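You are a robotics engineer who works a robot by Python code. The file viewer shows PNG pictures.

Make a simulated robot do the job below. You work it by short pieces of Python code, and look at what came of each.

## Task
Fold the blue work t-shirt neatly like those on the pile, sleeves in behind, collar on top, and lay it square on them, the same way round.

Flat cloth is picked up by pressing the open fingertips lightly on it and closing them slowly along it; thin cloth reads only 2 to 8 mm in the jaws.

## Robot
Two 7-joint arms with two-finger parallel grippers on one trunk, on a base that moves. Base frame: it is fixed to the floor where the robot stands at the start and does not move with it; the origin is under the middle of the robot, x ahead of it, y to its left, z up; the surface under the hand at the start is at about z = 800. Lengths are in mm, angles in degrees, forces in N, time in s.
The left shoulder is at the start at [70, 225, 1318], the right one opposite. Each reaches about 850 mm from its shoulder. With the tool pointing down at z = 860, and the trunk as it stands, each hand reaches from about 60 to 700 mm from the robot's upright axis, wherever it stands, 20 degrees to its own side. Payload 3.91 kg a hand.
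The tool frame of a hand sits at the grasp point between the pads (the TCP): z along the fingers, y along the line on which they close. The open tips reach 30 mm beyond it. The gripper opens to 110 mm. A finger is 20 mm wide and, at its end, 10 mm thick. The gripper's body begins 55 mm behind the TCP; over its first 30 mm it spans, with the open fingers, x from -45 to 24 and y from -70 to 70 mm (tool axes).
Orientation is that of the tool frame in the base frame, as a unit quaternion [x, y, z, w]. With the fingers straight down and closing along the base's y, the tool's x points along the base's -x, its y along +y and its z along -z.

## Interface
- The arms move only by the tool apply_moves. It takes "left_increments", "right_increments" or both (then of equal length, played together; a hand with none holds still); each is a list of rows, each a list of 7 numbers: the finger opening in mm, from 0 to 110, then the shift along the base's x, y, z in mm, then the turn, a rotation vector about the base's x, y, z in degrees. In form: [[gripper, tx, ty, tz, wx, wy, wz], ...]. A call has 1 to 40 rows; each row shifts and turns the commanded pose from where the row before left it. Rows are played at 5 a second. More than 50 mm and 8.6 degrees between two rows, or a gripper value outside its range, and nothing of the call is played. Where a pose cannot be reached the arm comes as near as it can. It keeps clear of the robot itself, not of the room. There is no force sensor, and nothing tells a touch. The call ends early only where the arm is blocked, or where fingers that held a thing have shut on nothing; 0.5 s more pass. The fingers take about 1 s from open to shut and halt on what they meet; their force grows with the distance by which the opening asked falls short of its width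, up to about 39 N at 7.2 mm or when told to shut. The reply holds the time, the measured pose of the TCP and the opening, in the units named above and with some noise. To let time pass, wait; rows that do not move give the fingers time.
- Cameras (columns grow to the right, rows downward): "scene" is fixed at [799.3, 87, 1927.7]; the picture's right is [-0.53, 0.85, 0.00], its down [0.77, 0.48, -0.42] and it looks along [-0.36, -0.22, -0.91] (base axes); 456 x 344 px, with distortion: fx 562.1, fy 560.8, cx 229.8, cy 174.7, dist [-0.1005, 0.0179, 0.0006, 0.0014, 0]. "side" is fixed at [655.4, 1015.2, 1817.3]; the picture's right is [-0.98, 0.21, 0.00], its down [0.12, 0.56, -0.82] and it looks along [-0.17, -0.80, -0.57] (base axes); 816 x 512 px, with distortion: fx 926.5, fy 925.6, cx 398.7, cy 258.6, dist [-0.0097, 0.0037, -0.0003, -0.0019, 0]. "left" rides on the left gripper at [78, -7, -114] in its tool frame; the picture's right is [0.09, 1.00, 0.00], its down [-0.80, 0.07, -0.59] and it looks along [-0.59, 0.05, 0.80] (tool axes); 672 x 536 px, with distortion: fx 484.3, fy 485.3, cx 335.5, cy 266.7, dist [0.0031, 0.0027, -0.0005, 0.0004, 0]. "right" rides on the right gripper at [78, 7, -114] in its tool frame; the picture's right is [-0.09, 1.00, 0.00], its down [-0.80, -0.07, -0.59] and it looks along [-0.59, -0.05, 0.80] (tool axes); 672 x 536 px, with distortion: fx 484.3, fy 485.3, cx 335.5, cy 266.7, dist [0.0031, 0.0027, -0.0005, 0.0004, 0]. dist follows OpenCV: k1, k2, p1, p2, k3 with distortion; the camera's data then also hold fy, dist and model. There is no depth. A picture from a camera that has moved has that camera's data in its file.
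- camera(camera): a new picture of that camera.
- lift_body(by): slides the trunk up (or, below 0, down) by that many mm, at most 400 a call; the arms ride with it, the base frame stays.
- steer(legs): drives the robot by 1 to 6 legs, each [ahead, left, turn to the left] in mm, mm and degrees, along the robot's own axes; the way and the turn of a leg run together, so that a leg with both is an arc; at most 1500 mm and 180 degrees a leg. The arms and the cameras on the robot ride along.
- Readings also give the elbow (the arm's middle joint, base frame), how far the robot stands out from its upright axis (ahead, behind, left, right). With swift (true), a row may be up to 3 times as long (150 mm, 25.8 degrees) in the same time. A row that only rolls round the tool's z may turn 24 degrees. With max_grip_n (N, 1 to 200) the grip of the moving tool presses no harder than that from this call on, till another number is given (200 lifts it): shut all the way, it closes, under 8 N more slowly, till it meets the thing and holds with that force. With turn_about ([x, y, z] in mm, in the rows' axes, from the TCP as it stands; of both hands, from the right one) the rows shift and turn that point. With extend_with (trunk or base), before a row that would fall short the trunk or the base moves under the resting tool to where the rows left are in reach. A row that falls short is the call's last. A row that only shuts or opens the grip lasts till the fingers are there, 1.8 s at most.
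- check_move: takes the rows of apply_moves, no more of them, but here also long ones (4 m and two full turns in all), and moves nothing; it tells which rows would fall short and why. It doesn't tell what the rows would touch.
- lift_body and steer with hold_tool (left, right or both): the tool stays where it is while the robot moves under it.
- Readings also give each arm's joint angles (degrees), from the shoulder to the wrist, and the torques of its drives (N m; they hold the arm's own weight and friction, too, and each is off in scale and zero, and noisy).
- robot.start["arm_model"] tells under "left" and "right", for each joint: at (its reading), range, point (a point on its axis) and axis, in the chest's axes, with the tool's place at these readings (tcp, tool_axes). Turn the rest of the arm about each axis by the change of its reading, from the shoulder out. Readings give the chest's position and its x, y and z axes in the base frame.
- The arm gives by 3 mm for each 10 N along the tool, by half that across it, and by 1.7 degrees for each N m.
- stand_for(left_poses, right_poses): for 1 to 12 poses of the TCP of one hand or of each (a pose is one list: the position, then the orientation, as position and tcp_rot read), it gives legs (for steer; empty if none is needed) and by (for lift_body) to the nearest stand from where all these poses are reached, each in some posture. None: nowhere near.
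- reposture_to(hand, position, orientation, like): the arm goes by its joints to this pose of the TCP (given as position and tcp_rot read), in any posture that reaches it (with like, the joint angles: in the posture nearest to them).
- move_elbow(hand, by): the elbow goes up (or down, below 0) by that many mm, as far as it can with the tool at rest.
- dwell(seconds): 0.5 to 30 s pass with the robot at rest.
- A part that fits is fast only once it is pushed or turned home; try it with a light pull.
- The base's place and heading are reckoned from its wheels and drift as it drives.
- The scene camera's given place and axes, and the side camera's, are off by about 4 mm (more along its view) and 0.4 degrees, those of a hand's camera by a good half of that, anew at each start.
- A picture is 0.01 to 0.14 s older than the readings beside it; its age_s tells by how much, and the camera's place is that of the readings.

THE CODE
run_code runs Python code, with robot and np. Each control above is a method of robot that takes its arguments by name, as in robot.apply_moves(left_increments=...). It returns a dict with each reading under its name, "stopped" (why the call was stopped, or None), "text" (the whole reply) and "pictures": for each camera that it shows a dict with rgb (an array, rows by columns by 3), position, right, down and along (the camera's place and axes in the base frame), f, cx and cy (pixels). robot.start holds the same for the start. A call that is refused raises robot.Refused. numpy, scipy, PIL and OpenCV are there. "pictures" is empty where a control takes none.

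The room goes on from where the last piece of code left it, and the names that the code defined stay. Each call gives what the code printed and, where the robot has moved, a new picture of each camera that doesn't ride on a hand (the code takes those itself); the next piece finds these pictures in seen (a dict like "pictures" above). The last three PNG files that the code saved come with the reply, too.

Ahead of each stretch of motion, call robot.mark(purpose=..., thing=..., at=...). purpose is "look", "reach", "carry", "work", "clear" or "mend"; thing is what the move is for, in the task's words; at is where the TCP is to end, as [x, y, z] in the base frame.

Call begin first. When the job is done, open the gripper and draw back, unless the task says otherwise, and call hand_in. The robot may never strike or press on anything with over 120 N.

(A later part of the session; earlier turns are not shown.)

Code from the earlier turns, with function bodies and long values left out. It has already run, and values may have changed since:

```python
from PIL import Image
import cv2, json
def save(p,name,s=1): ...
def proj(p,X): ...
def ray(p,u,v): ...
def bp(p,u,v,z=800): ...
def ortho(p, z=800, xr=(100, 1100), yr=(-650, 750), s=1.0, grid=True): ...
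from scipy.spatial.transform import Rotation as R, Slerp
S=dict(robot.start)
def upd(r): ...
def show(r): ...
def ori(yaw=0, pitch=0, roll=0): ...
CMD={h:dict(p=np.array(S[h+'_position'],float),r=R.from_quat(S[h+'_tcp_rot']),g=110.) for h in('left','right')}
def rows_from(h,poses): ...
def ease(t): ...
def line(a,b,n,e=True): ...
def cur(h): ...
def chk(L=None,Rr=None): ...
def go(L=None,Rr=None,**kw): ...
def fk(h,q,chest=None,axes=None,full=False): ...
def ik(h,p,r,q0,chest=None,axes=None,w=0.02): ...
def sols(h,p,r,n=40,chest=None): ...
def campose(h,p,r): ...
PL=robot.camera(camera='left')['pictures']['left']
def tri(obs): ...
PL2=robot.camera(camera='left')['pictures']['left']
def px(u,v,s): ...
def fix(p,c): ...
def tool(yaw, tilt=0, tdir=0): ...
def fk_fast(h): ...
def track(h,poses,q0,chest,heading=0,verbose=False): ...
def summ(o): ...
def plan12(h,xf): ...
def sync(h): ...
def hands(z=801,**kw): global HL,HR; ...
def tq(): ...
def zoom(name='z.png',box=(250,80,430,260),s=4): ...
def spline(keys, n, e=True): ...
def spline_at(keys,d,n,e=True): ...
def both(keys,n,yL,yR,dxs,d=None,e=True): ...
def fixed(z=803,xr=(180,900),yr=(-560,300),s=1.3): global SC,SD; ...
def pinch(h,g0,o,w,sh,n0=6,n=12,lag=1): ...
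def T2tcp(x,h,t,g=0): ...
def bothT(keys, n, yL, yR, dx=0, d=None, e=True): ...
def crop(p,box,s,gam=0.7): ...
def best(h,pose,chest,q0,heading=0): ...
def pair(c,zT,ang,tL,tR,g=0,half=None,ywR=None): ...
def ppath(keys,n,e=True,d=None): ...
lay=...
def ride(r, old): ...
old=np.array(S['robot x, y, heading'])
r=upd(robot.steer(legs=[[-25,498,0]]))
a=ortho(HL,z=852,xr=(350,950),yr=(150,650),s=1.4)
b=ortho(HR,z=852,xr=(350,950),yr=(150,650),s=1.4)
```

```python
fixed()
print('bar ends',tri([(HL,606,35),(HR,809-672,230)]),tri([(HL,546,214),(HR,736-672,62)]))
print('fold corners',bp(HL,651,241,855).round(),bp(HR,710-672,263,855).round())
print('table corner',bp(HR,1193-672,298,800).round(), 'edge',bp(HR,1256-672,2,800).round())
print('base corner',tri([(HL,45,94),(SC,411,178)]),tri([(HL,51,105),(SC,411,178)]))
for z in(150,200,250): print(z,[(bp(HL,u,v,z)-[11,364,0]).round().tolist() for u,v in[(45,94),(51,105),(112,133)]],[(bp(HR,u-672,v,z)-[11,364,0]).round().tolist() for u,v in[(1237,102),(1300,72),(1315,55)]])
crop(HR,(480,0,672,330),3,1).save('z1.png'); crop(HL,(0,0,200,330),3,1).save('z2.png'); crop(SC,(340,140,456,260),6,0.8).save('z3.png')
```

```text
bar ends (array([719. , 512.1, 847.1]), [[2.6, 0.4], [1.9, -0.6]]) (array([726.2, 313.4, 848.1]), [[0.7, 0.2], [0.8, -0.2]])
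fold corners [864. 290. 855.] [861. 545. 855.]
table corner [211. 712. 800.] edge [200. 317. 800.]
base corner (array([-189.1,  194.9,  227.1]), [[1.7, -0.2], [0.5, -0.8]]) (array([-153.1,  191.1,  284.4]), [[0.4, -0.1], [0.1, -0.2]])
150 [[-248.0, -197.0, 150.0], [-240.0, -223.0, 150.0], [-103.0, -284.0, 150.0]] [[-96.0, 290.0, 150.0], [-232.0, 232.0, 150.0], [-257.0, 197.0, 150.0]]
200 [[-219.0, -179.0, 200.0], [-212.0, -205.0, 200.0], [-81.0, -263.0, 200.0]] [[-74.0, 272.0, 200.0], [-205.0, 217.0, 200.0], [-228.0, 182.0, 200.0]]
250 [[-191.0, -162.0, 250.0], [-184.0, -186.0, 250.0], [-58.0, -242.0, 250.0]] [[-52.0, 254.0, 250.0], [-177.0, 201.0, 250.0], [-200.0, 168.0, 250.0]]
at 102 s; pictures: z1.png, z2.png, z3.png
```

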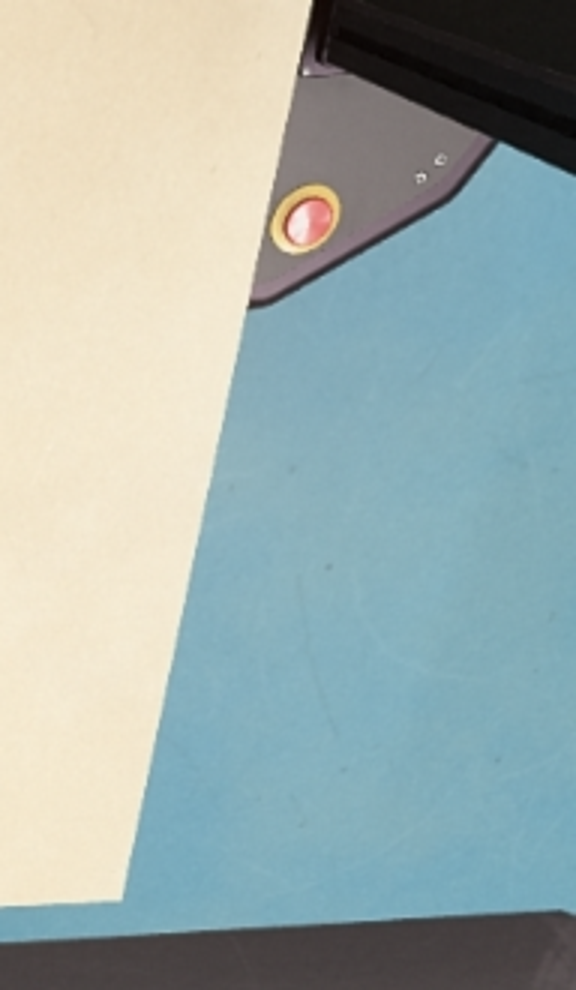

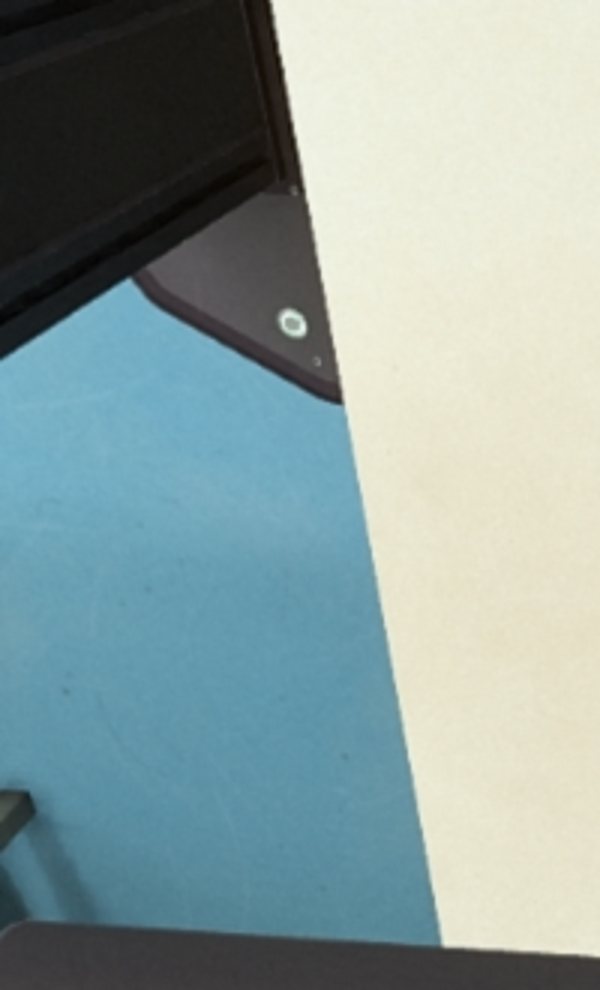

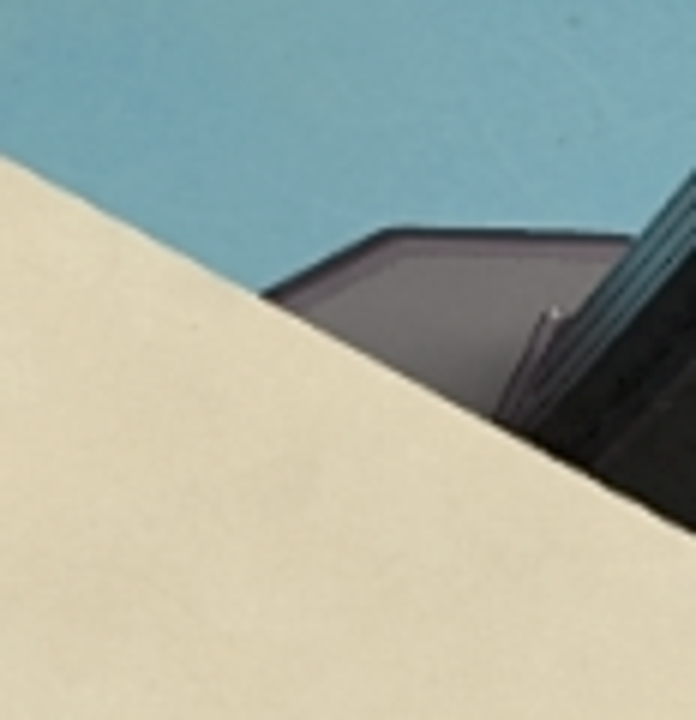

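```python
c=(CMD['left']['p']+CMD['right']['p'])/2
L,Rr=ppath([(c[0],c[1],c[2]-30,89.5,0,0),(432,408,1205,91.5,0,0)],4)
txt=chk(L,Rr); print(txt)
if txt.startswith('every'):
    robot.mark(purpose='carry',thing='folded blue t-shirt onto the pile',at=[828,523,897])
    r=go(L,Rr)
    r=upd(robot.lift_body(by=-80))
    for h in CMD: CMD[h]['p']=CMD[h]['p']+[0,0,-80]
    hands(); Image.open('h.png').save('h0.png')
    old=np.array(S['robot x, y, heading'])
    r=upd(robot.steer(legs=[[124,0,0]])); ride(r,old); show(r)
    print({h:CMD[h]['p'].round(1) for h in CMD})
    hands()
    a=ortho(HL,z=852,xr=(350,950),yr=(150,650),s=1.4); b=ortho(HR,z=852,xr=(350,950),yr=(150,650),s=1.4)
    Image.fromarray(np.hstack([a,b])).save('o.png')
```

```text
every row is in reach
stopped: None
  t 107.3
  left_position [557.8, 520.6, 1153.6]
  left_tcp_rot [0.698, 0.716, -0.004, 0.0]
  left_opening 7.7
  left_joint angles [125.4, 39.8, -119.9, 119.8, -71.4, 20.2, 78.2]
  left_elbow [415.0, 767.0, 1494.0]
  right_position [564.3, 297.6, 1154.0]
  right_tcp_rot [0.717, -0.697, -0.001, 0.002]
  right_opening 7.0
  right_joint angles [121.9, 22.7, -114.9, 111.6, -68.5, 22.8, 84.7]
  right_elbow [453.0, 39.0, 1504.0]
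  robot x, y, heading [140.6, 366.2, -0.3]
  chest position [147.1, 366.1, 1361.6]
{'left': array([ 557.9,  522.4, 1155. ]), 'right': array([ 564.4,  300.5, 1155. ])}
at 108 s; pictures: scene, side, h0.png, h.png, o.png
```

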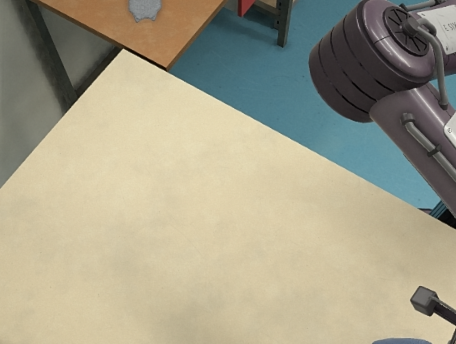

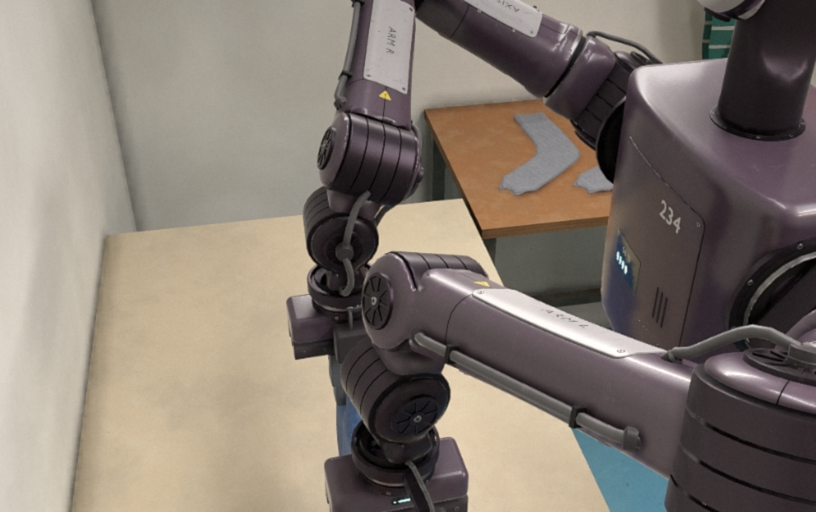

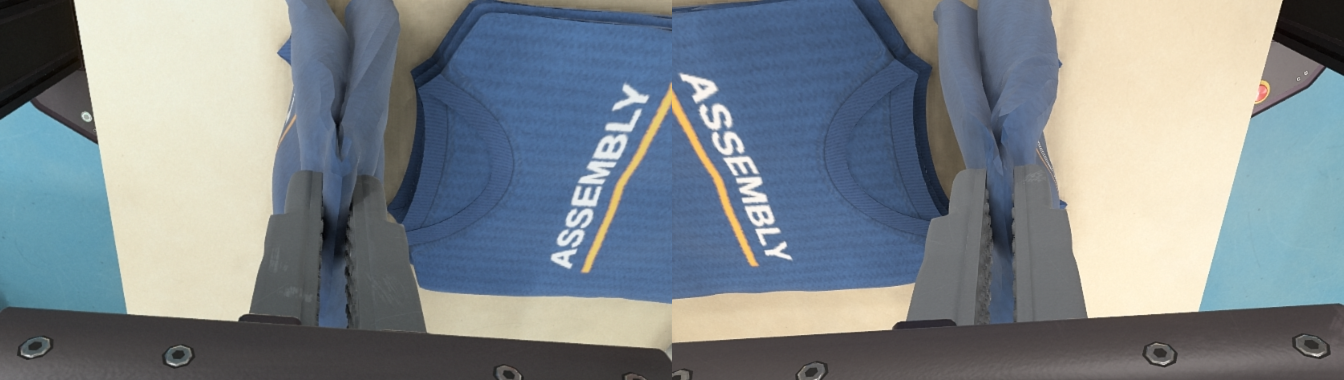

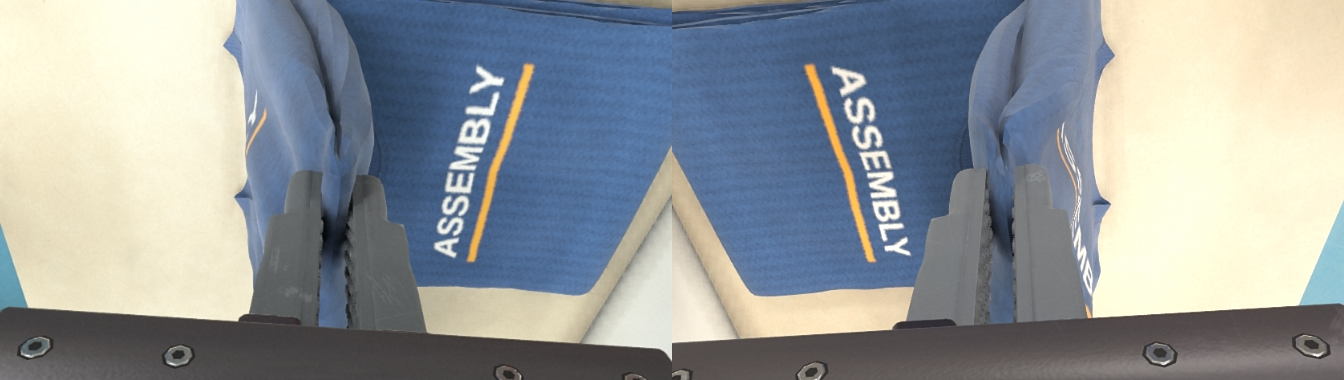

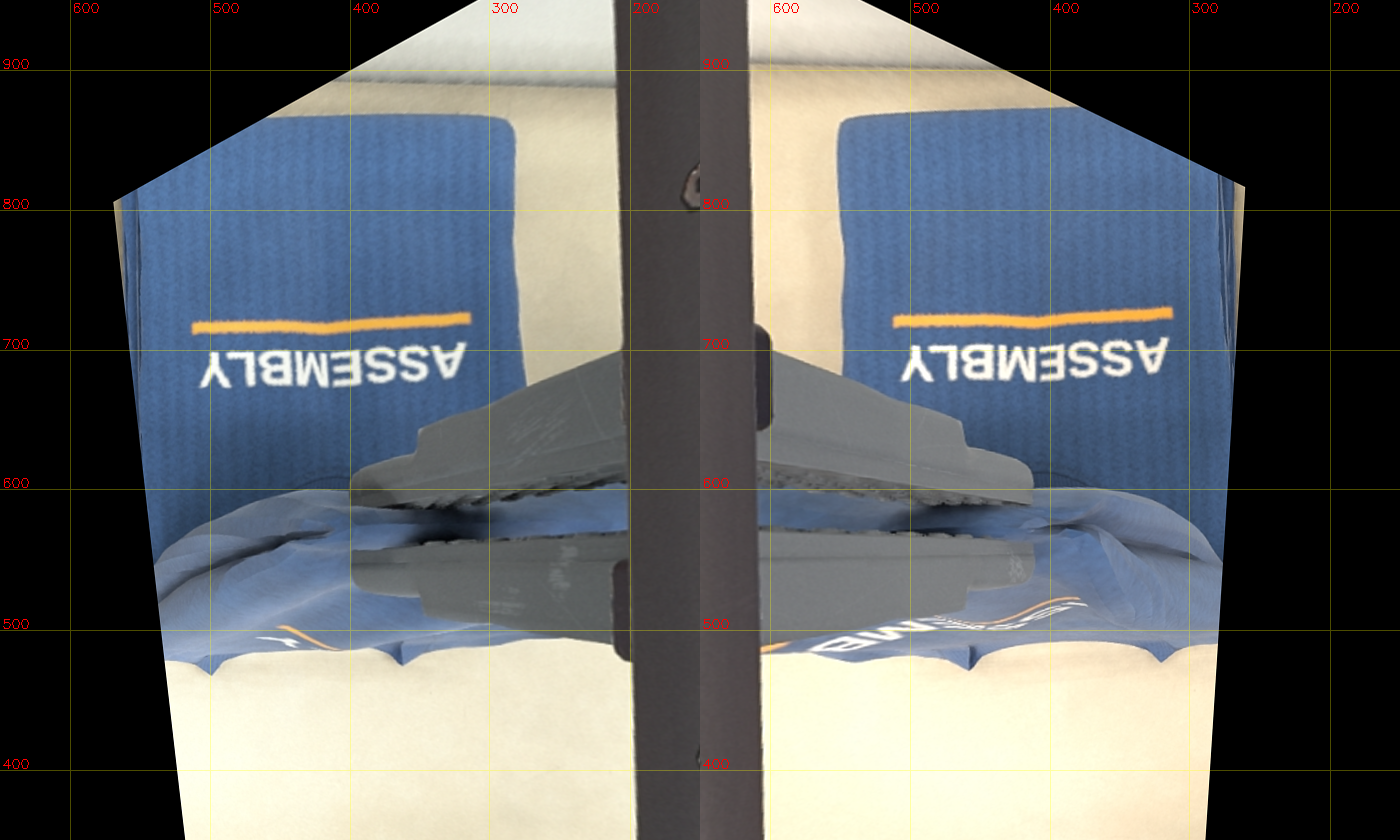

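```python
c=(CMD['left']['p']+CMD['right']['p'])/2
keys=[(c[0],c[1],c[2]-30,91.7,0,0),(612,411,1110,91.6,4,4),(672,412,1072,91.5,10,10),(735,413,1012,91.5,18,18),(790,414,945,91.5,25,25),(826,414.5,895,91.5,28,28),(846,415,872,91.5,28,28)]
L,Rr=ppath(keys,28)
txt=chk(L,Rr); print(txt)
if txt.startswith('every'):
    r=go(L,Rr); show(r)
    hands()
    a=ortho(HL,z=865,xr=(450,960),yr=(200,650),s=1.5); b=ortho(HR,z=865,xr=(450,960),yr=(200,650),s=1.5)
    Image.fromarray(np.hstack([a,b])).save('o.png')
```

```text
every row is in reach
stopped: None
  t 114.3
  left_position [825.8, 523.0, 900.2]
  left_tcp_rot [0.679, 0.694, 0.171, 0.169]
  left_opening 7.7
  left_joint angles [79.2, 14.8, -123.4, 51.1, -35.0, -7.2, 46.2]
  left_elbow [499.0, 648.0, 1296.0]
  right_position [832.6, 301.3, 900.4]
  right_tcp_rot [0.694, -0.678, 0.169, -0.172]
  right_opening 7.0
  right_joint angles [75.5, -1.9, -123.1, 35.2, -38.4, -3.8, 46.7]
  right_elbow [495.0, 164.0, 1276.0]
  robot x, y, heading [140.6, 366.2, -0.3]
  chest position [143.9, 366.0, 1362.1]
at 114 s; pictures: scene, side, h.png, o.png
```

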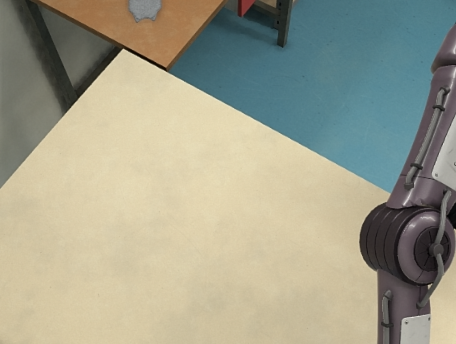

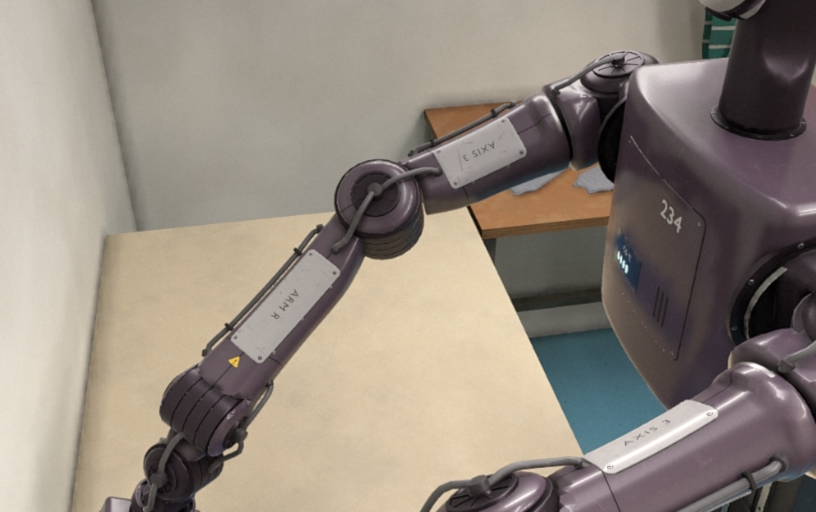

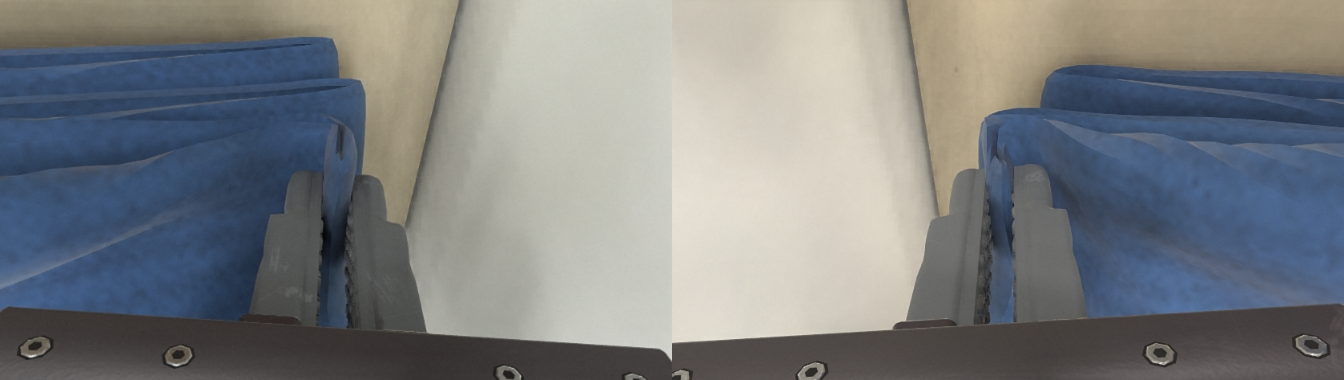

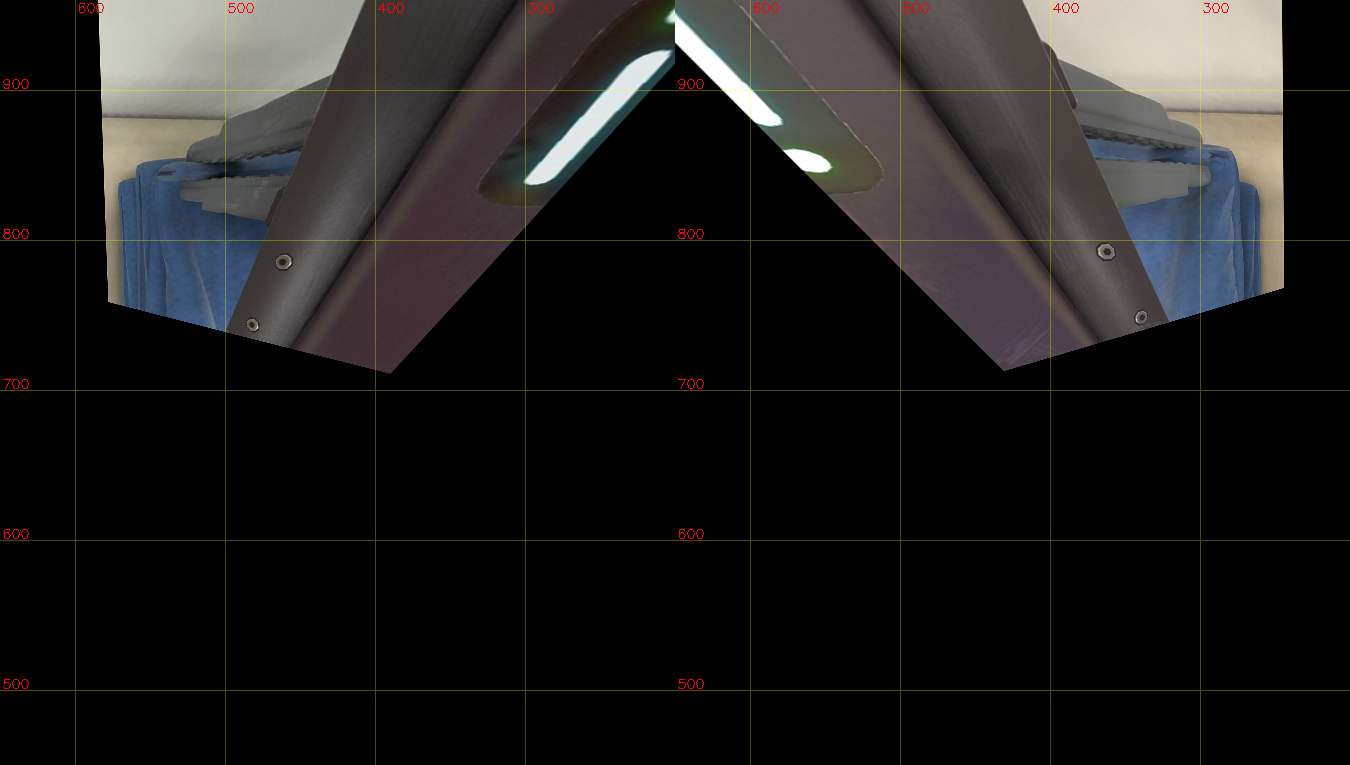

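```python
ax=np.array([np.cos(np.radians(28)),0,np.sin(np.radians(28))])
def rel(h,yw,yo):
    p,o,_=cur(h); out=[]
    for g,e in((16,[0,0,1]),(26,[0,0,3]),(36,[0,0,4]),(42,[2,0,7]),(42,[7,0,14]),(42,[12,0,24]),(42,[14,0,38])):
        out.append((p+ax*(g-8)/2+e,o,g))
    a=out[-1]
    K=[a,(a[0]+[-12,0,40],tool(yw,26),50),([750,a[0][1]+yo/2,1075],tool(yw,15),85),([640,a[0][1]+yo,1150],tool(yw,4),110)]
    return out+spline_at(K,[0,0.15,0.58,1],13)
L=rel('left',271.5,10); Rr=rel('right',91.5,-10)
txt=chk(L,Rr); print(txt, max(a[0][0] for a in Rr))
if txt.startswith('every'):
    robot.mark(purpose='clear',thing='folded blue t-shirt on the pile',at=L[-1][0].round().tolist())
    r=go(L,Rr); show(r)
    hands()
    a=ortho(HL,z=872,xr=(450,960),yr=(200,650),s=1.5); b=ortho(HR,z=872,xr=(450,960),yr=(200,650),s=1.5)
    Image.fromarray(np.hstack([a,b])).save('o.png')
```

```text
every row is in reach 863.8364297425766
stopped: None
  t 119.5
  left_position [637.3, 534.0, 1148.9]
  left_tcp_rot [0.699, 0.715, 0.022, 0.025]
  left_opening 108.0
  left_joint angles [118.7, 37.1, -117.8, 103.9, -73.2, 16.0, 66.2]
  left_elbow [436.0, 755.0, 1473.0]
  right_position [638.0, 290.3, 1149.9]
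  right_tcp_rot [0.715, -0.698, 0.027, -0.024]
  right_opening 108.2
  right_joint angles [116.9, 20.6, -114.9, 97.5, -70.9, 18.7, 73.7]
  right_elbow [467.0, 49.0, 1484.0]
  robot x, y, heading [140.6, 366.2, -0.3]
  chest position [145.7, 366.0, 1361.4]
at 119 s; pictures: scene, side, h.png, o.png
```

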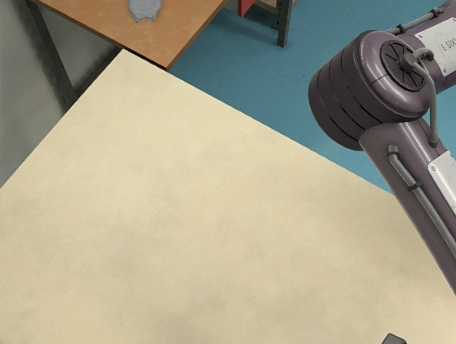

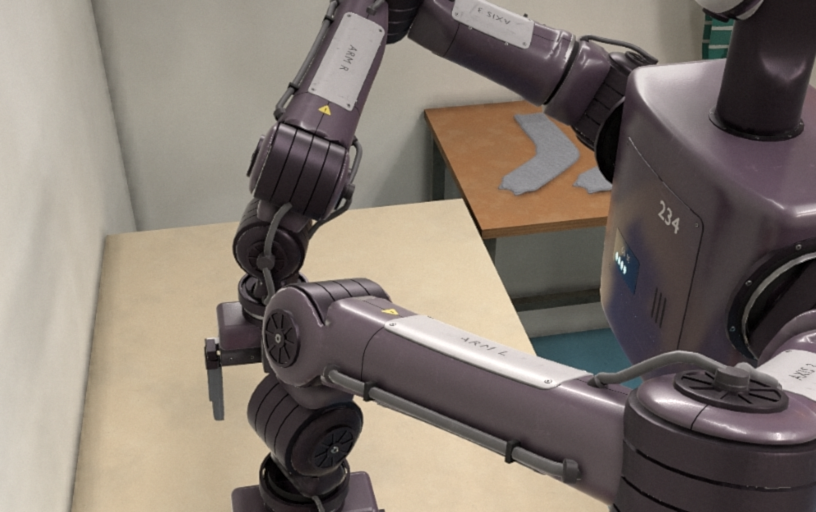

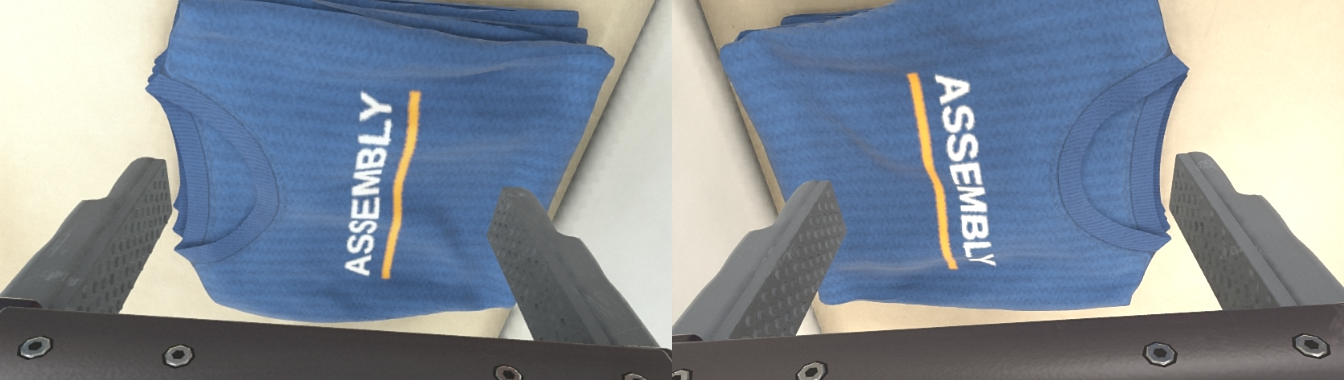

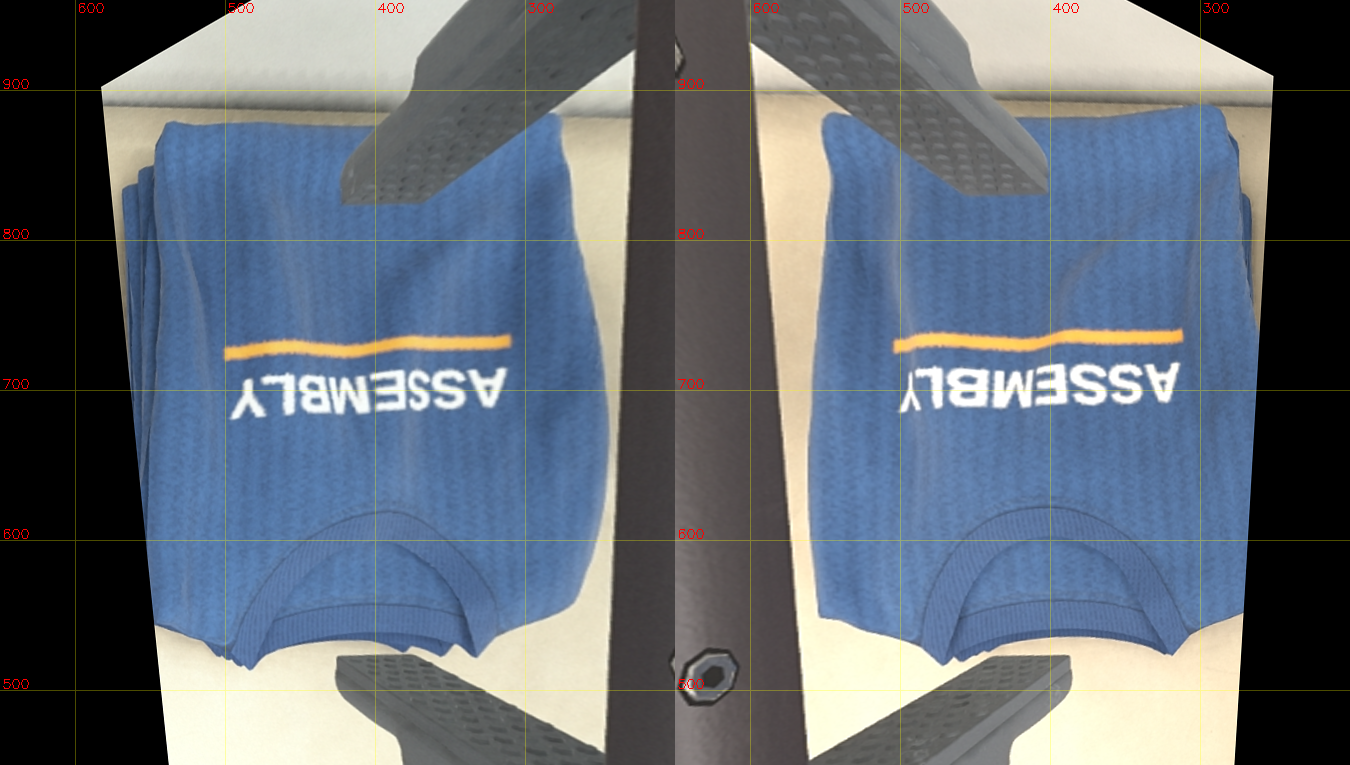

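```python
crop(HL,(110,0,672,340),2.4,0.8).save('z1.png'); crop(HR,(0,0,562,340),2.4,0.8).save('z2.png')
for n,a,b in[('bar L',(415,92),(953-672,268)),('bar R',(386,278),(912-672,74)),('collar tip L',(146,88),(1170-672,238)),('collar tip R',(174,249),(1189-672,69)),('collar front',(280,185),(1058-672,160)),('fold corner L',(613,57),(822-672,302))]:
    print(n,tri([(HL,*a),(HR,*b)]))
# plane sweep height map
zs=np.arange(845,915,2.); cost=[]
def hp(im):
    g=cv2.cvtColor(im,cv2.COLOR_RGB2GRAY).astype(np.float32); g=cv2.GaussianBlur(g,(0,0),0.8)-cv2.GaussianBlur(g,(0,0),5); return g
best_=None
for dx in(0,2,4,6):
    H2=dict(HR); H2['position']=HR['position']-[dx,0,0]; cs=[]
    for z in zs:
        a=hp(ortho(HL,z,(500,900),(240,570),1,False)); b=hp(ortho(H2,z,(500,900),(240,570),1,False))
        G=lambda v:cv2.GaussianBlur(v,(0,0),9); cs.append(G(a*b)/np.sqrt(G(a*a)*G(b*b)+1e-3))
    cs=np.array(cs); sc_=cs.max(0)[60:320,50:280].mean(); print(dx,sc_)
    if best_ is None or sc_>best_[0]: best_=(sc_,cs)
Hm=zs[best_[1].argmax(0)]; Cm=best_[1].max(0)
print('y:',list(range(540,270,-24)))
for x in range(860,530,-30): print(x,[int(Hm[900-x,570-y]) if Cm[900-x,570-y]>0.45 else None for y in range(540,270,-24)])
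```

```text
bar L (array([726. , 500.7, 875.7]), [[2.9, 0.5], [2.3, -0.4]])
bar R (array([734.4, 311.9, 874.8]), [[1.1, 0.3], [1.6, -0.2]])
collar tip L (array([512.3, 480. , 859.3]), [[1.8, 0.0], [1.6, 0.2]])
collar tip R (array([519. , 323.1, 857.8]), [[0.3, -0.0], [0.4, 0.0]])
collar front (array([620.9, 398.4, 851.8]), [[0.7, 0.1], [0.8, -0.0]])
fold corner L (array([875.2, 541.4, 879.3]), [[3.8, 0.8], [2.6, -0.9]])
0 0.39843306
2 0.5353175
4 0.6310404
6 0.5256289
y: [540, 516, 492, 468, 444, 420, 396, 372, 348, 324, 300, 276]
860 [None, None, None, None, None, None, None, None, None, None, None, 873]
830 [849, None, None, None, None, None, None, None, None, 871, None, None]
800 [911, None, None, None, None, 867, 865, None, 873, 873, None, 871]
770 [913, 851, 849, 845, None, 869, 879, 849, 851, 871, None, 895]
740 [877, 877, 879, 889, 875, 871, 877, 877, 871, 873, 873, None]
710 [879, 877, 879, 889, 887, 885, 881, 895, 871, 873, 873, 895]
680 [None, 877, 879, 889, 845, 879, 881, 895, 871, 871, 873, 895]
650 [None, 855, 877, 847, 889, 887, 859, 897, 871, 871, 871, 897]
620 [891, 855, 879, 883, 885, 885, 881, None, 871, 871, 871, 897]
590 [891, 877, 877, None, None, 869, 879, 871, 869, 871, 871, 897]
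560 [891, None, None, None, None, 853, 865, 875, 869, 845, 857, 897]
at 119 s; pictures: z1.png, z2.png
```

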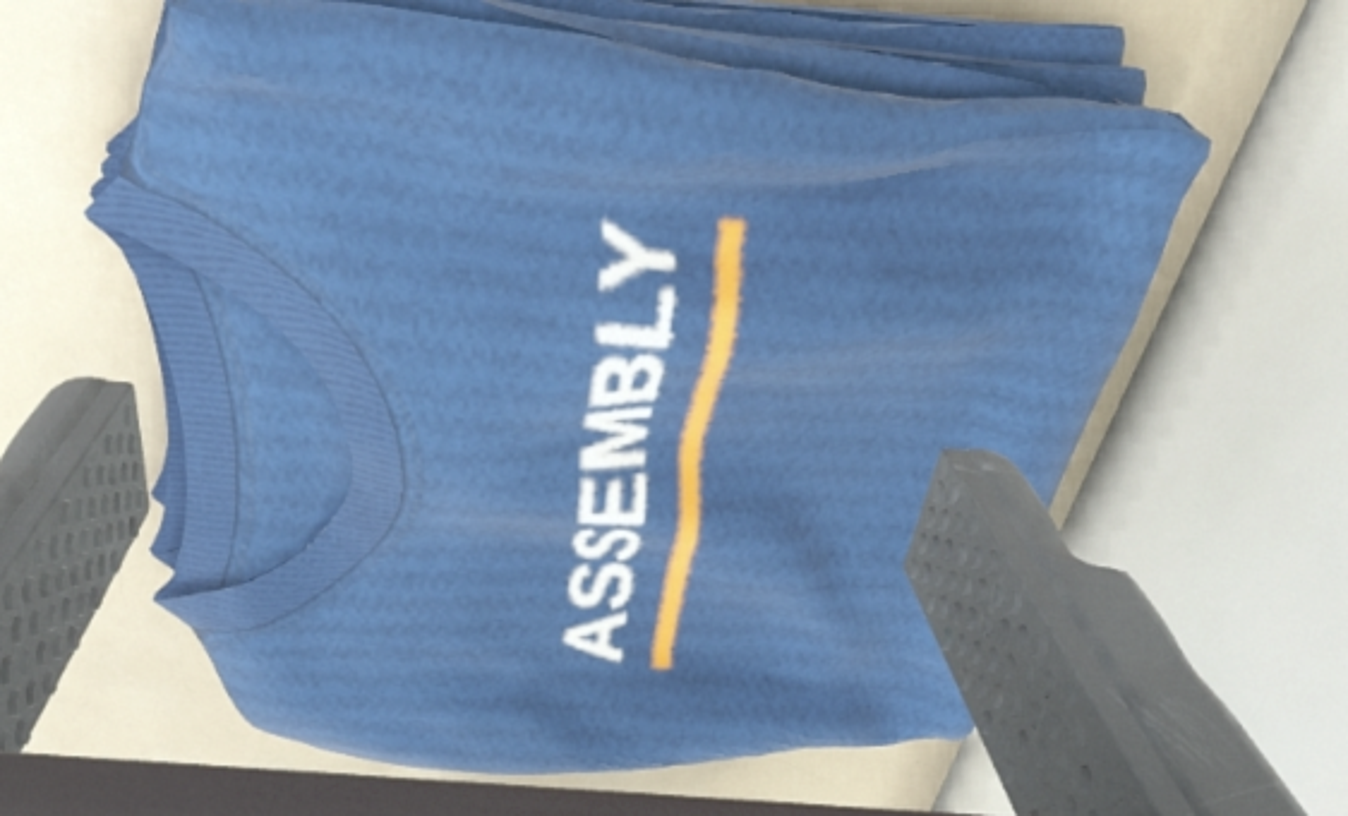

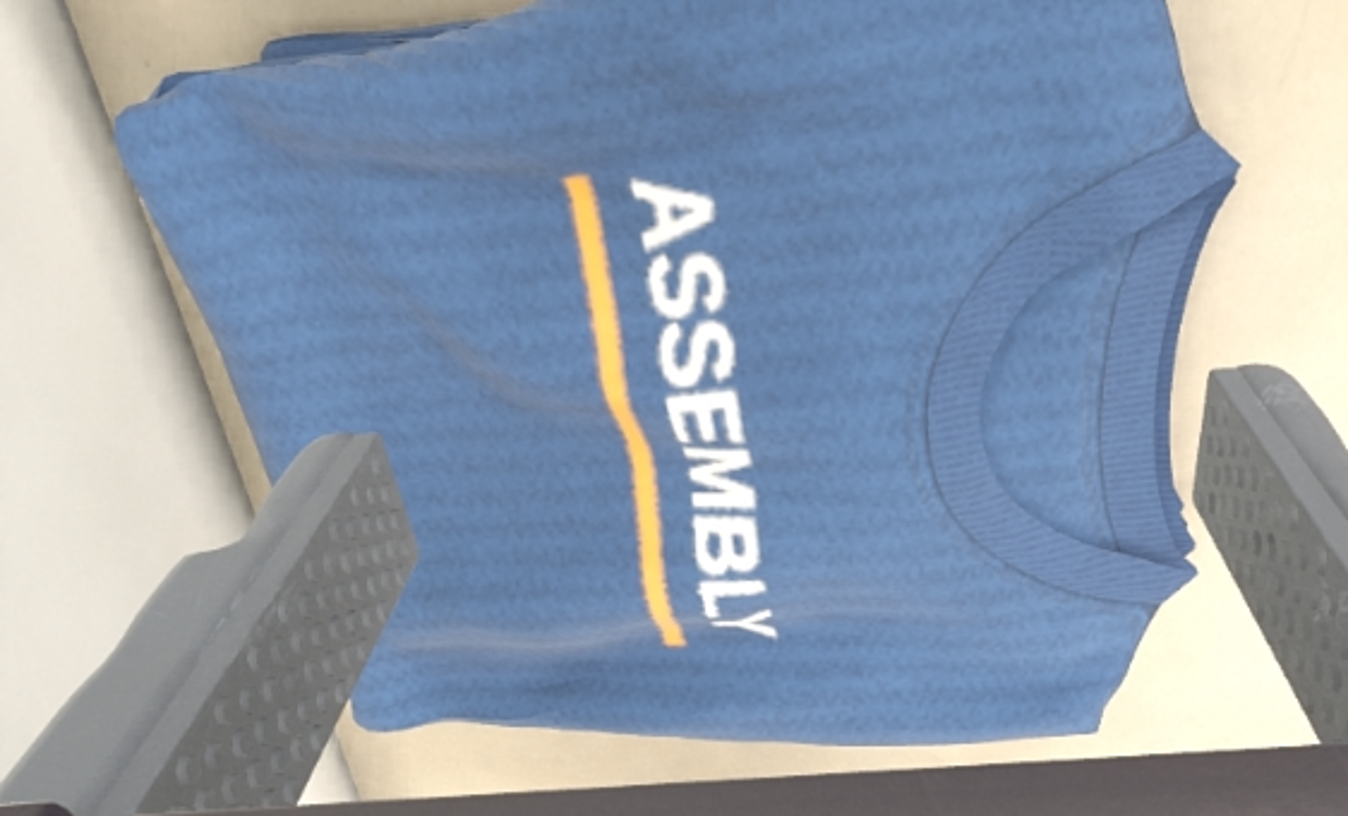

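```python
L=line(cur('left'),([600,630,1130],tool(271.5,2),110),7); Rr=line(cur('right'),([600,170,1110],tool(91.5,2),110),7)
txt=chk(L,Rr); print(txt)
if txt.startswith('every'):
    robot.mark(purpose='clear',thing='folded blue t-shirt on the pile',at=[600,170,1110])
    r=go(L,Rr); show(r)
    HL0,HR0=HL,HR
    hands()
    crop(HL,(110,0,672,340),2.4,0.8).save('z1.png'); crop(HR,(0,0,562,340),2.4,0.8).save('z2.png')
    a=ortho(HL,z=872,xr=(450,960),yr=(200,650),s=1.5); b=ortho(HR,z=872,xr=(450,960),yr=(200,650),s=1.5)
    Image.fromarray(np.hstack([a,b])).save('o.png')
```

```text
every row is in reach
stopped: None
  t 121.4
  left_position [597.5, 628.5, 1128.5]
  left_tcp_rot [0.699, 0.715, 0.011, 0.015]
  left_opening 108.0
  left_joint angles [122.3, 54.7, -124.1, 112.0, -75.2, 12.4, 55.6]
  left_elbow [377.0, 823.9, 1451.0]
  right_position [598.4, 166.7, 1109.5]
  right_tcp_rot [0.715, -0.699, 0.013, -0.012]
  right_opening 108.2
  right_joint angles [118.3, 42.6, -122.9, 111.6, -69.5, 12.1, 63.9]
  right_elbow [416.0, -52.0, 1461.0]
  robot x, y, heading [140.6, 366.2, -0.3]
  chest position [145.4, 365.9, 1360.7]
at 121 s; pictures: scene, side, z1.png, z2.png, o.png
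```

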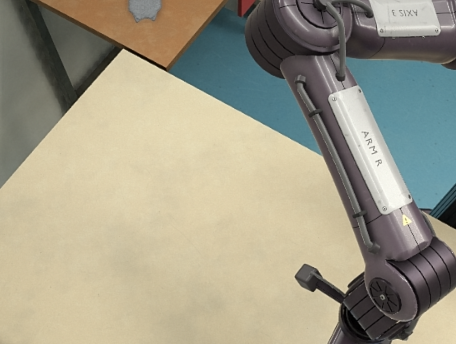

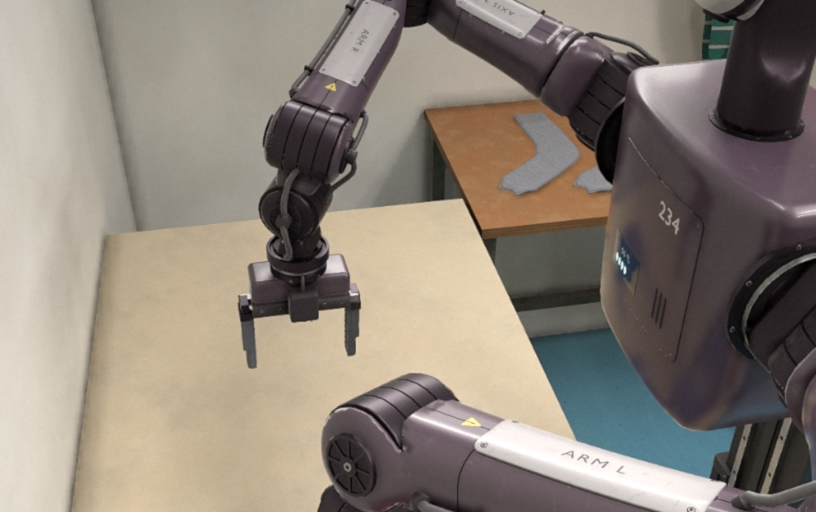

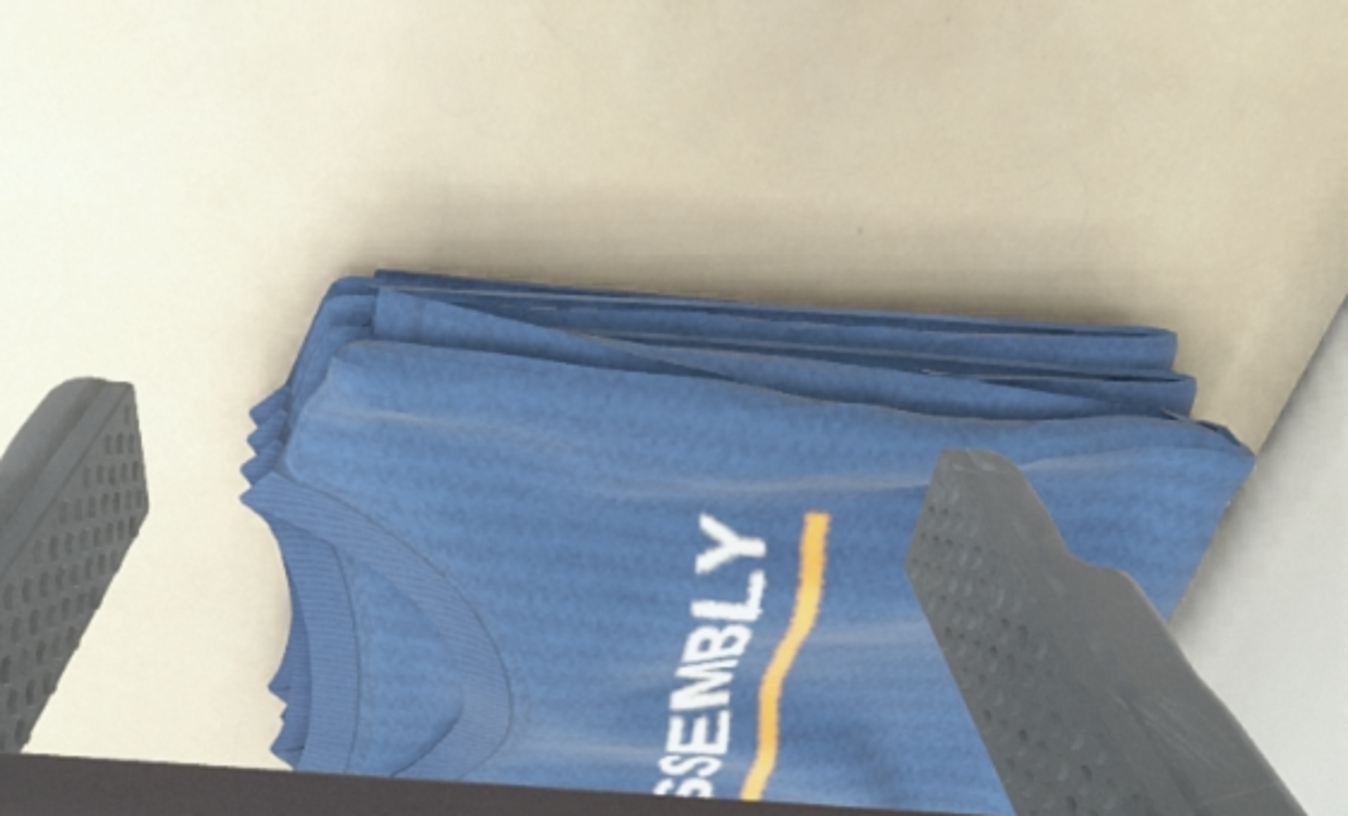

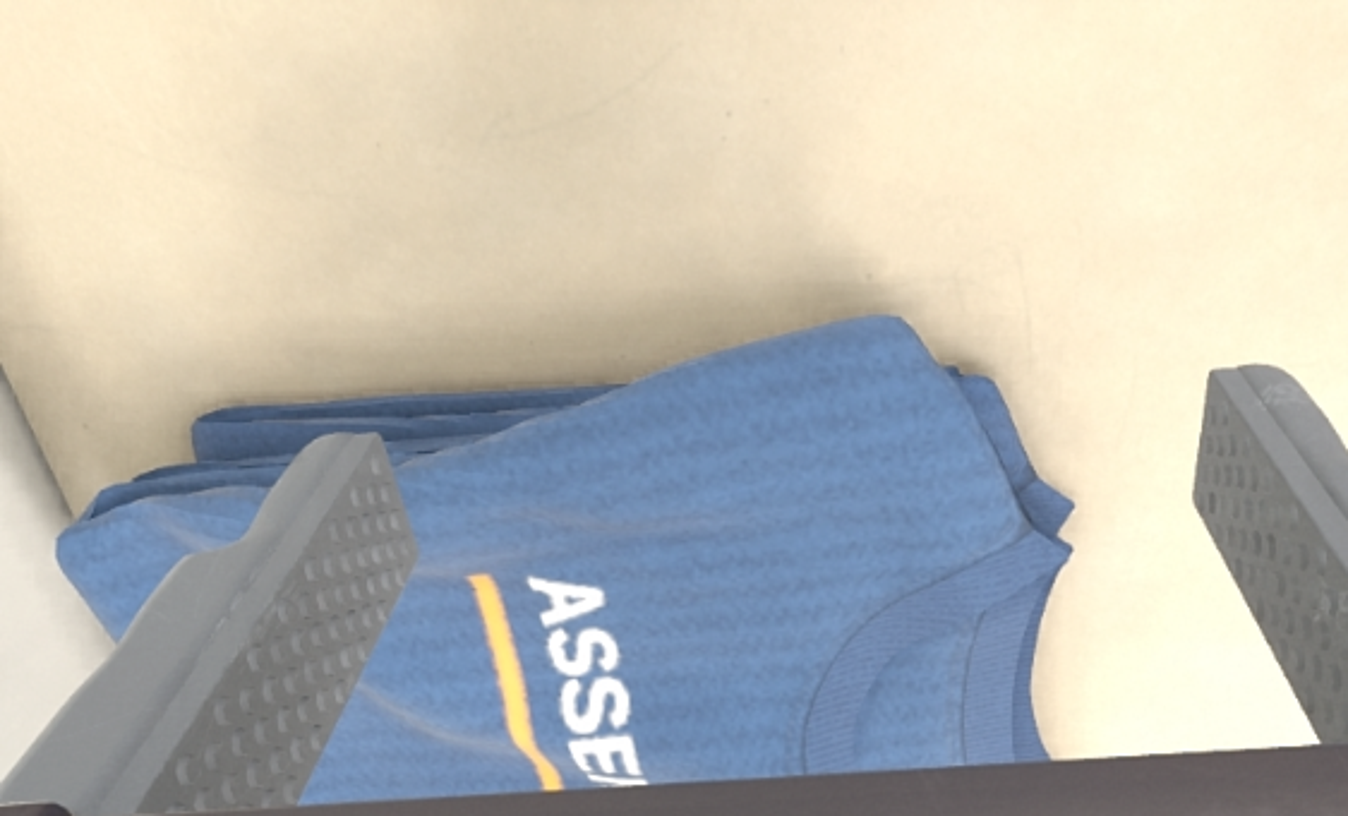

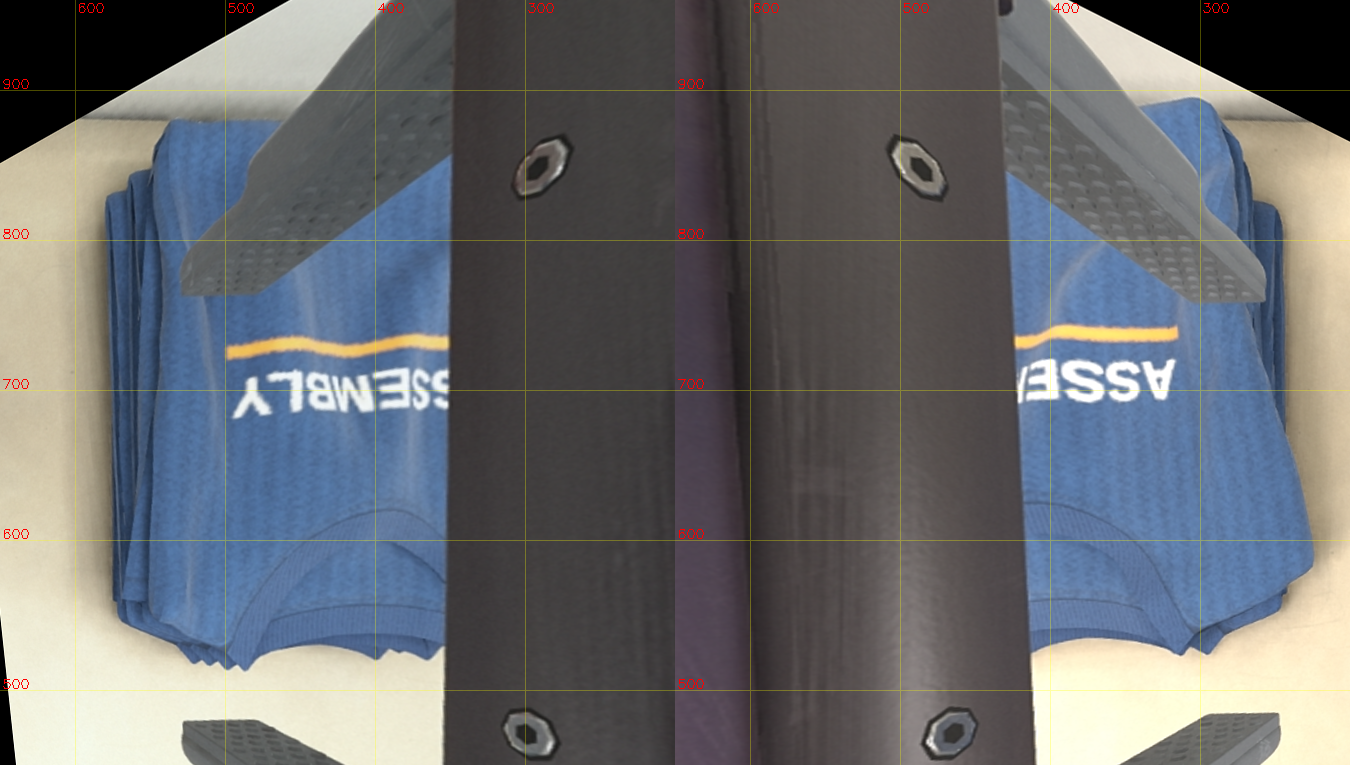

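```python
def side_pose(h,tip,ln,g,yaw=1.5):
    s=1 if h=='left' else -1
    o=R.from_euler('z',yaw,degrees=True)*R.from_euler('x',-s*ln,degrees=True)*ori(-90*s)
    return (np.array(tip,float)-o.apply([0,0,30]),o,g)
HL1,HR1=HL,HR
a=side_pose('left',[590,600,862],25,30); b=side_pose('right',[622,195,850],40,50)
print(a[1].apply([0,0,1]).round(2),b[1].apply([0,0,1]).round(2),campose('left',a[0],a[1])['position'].round(),campose('right',b[0],b[1])['position'].round())
# the red case beside the pile
print('case corner',tri([(PL,*px(1128,345,1.8)),(PL2,*px(1197,192,1.8))]))
L=line(cur('left'),a,11); Rr=line(cur('right'),b,11)
print(chk(L,Rr))
```

```text
[ 0.01 -0.42 -0.91] [-0.02  0.64 -0.77] [580. 731. 960.] [619.  42. 912.]
case corner (array([638.7, 726.3, 801.9]), [[0.0, -0.1], [-0.1, 0.1]])
every row is in reach
at 121 s; pictures: scene, side
```

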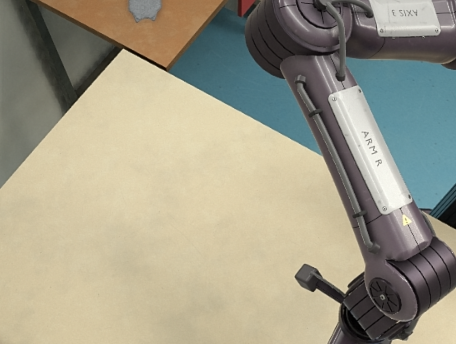

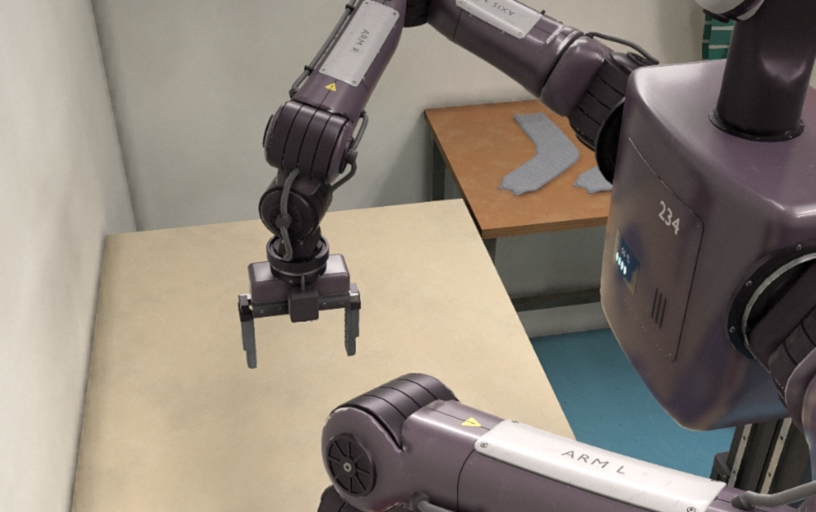

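```python
robot.mark(purpose='mend',thing='folded blue t-shirt: square in the overhanging shoulder and hem corner',at=b[0].round().tolist())
r=go(L,Rr); show(r)
hands()
crop(HL,(0,0,672,340),2,0.8).save('z1.png'); crop(HR,(0,0,672,340),2,0.8).save('z2.png')
```

```text
stopped: None
  t 125.0
  left_position [587.8, 611.3, 888.6]
  left_tcp_rot [0.682, 0.698, -0.152, 0.155]
  left_opening 30.4
  left_joint angles [82.0, 55.7, -125.0, 90.6, -33.2, 15.2, 37.7]
  left_elbow [393.0, 827.0, 1325.0]
  right_position [621.4, 172.6, 872.2]
  right_tcp_rot [0.672, -0.657, -0.245, -0.238]
  right_opening 49.5
  right_joint angles [72.8, 45.7, -119.9, 75.5, -23.8, 31.6, 36.5]
  right_elbow [415.0, -64.0, 1287.0]
  robot x, y, heading [140.6, 366.2, -0.3]
  chest position [145.3, 365.6, 1361.7]
at 125 s; pictures: scene, side, h.png, z1.png, z2.png
```

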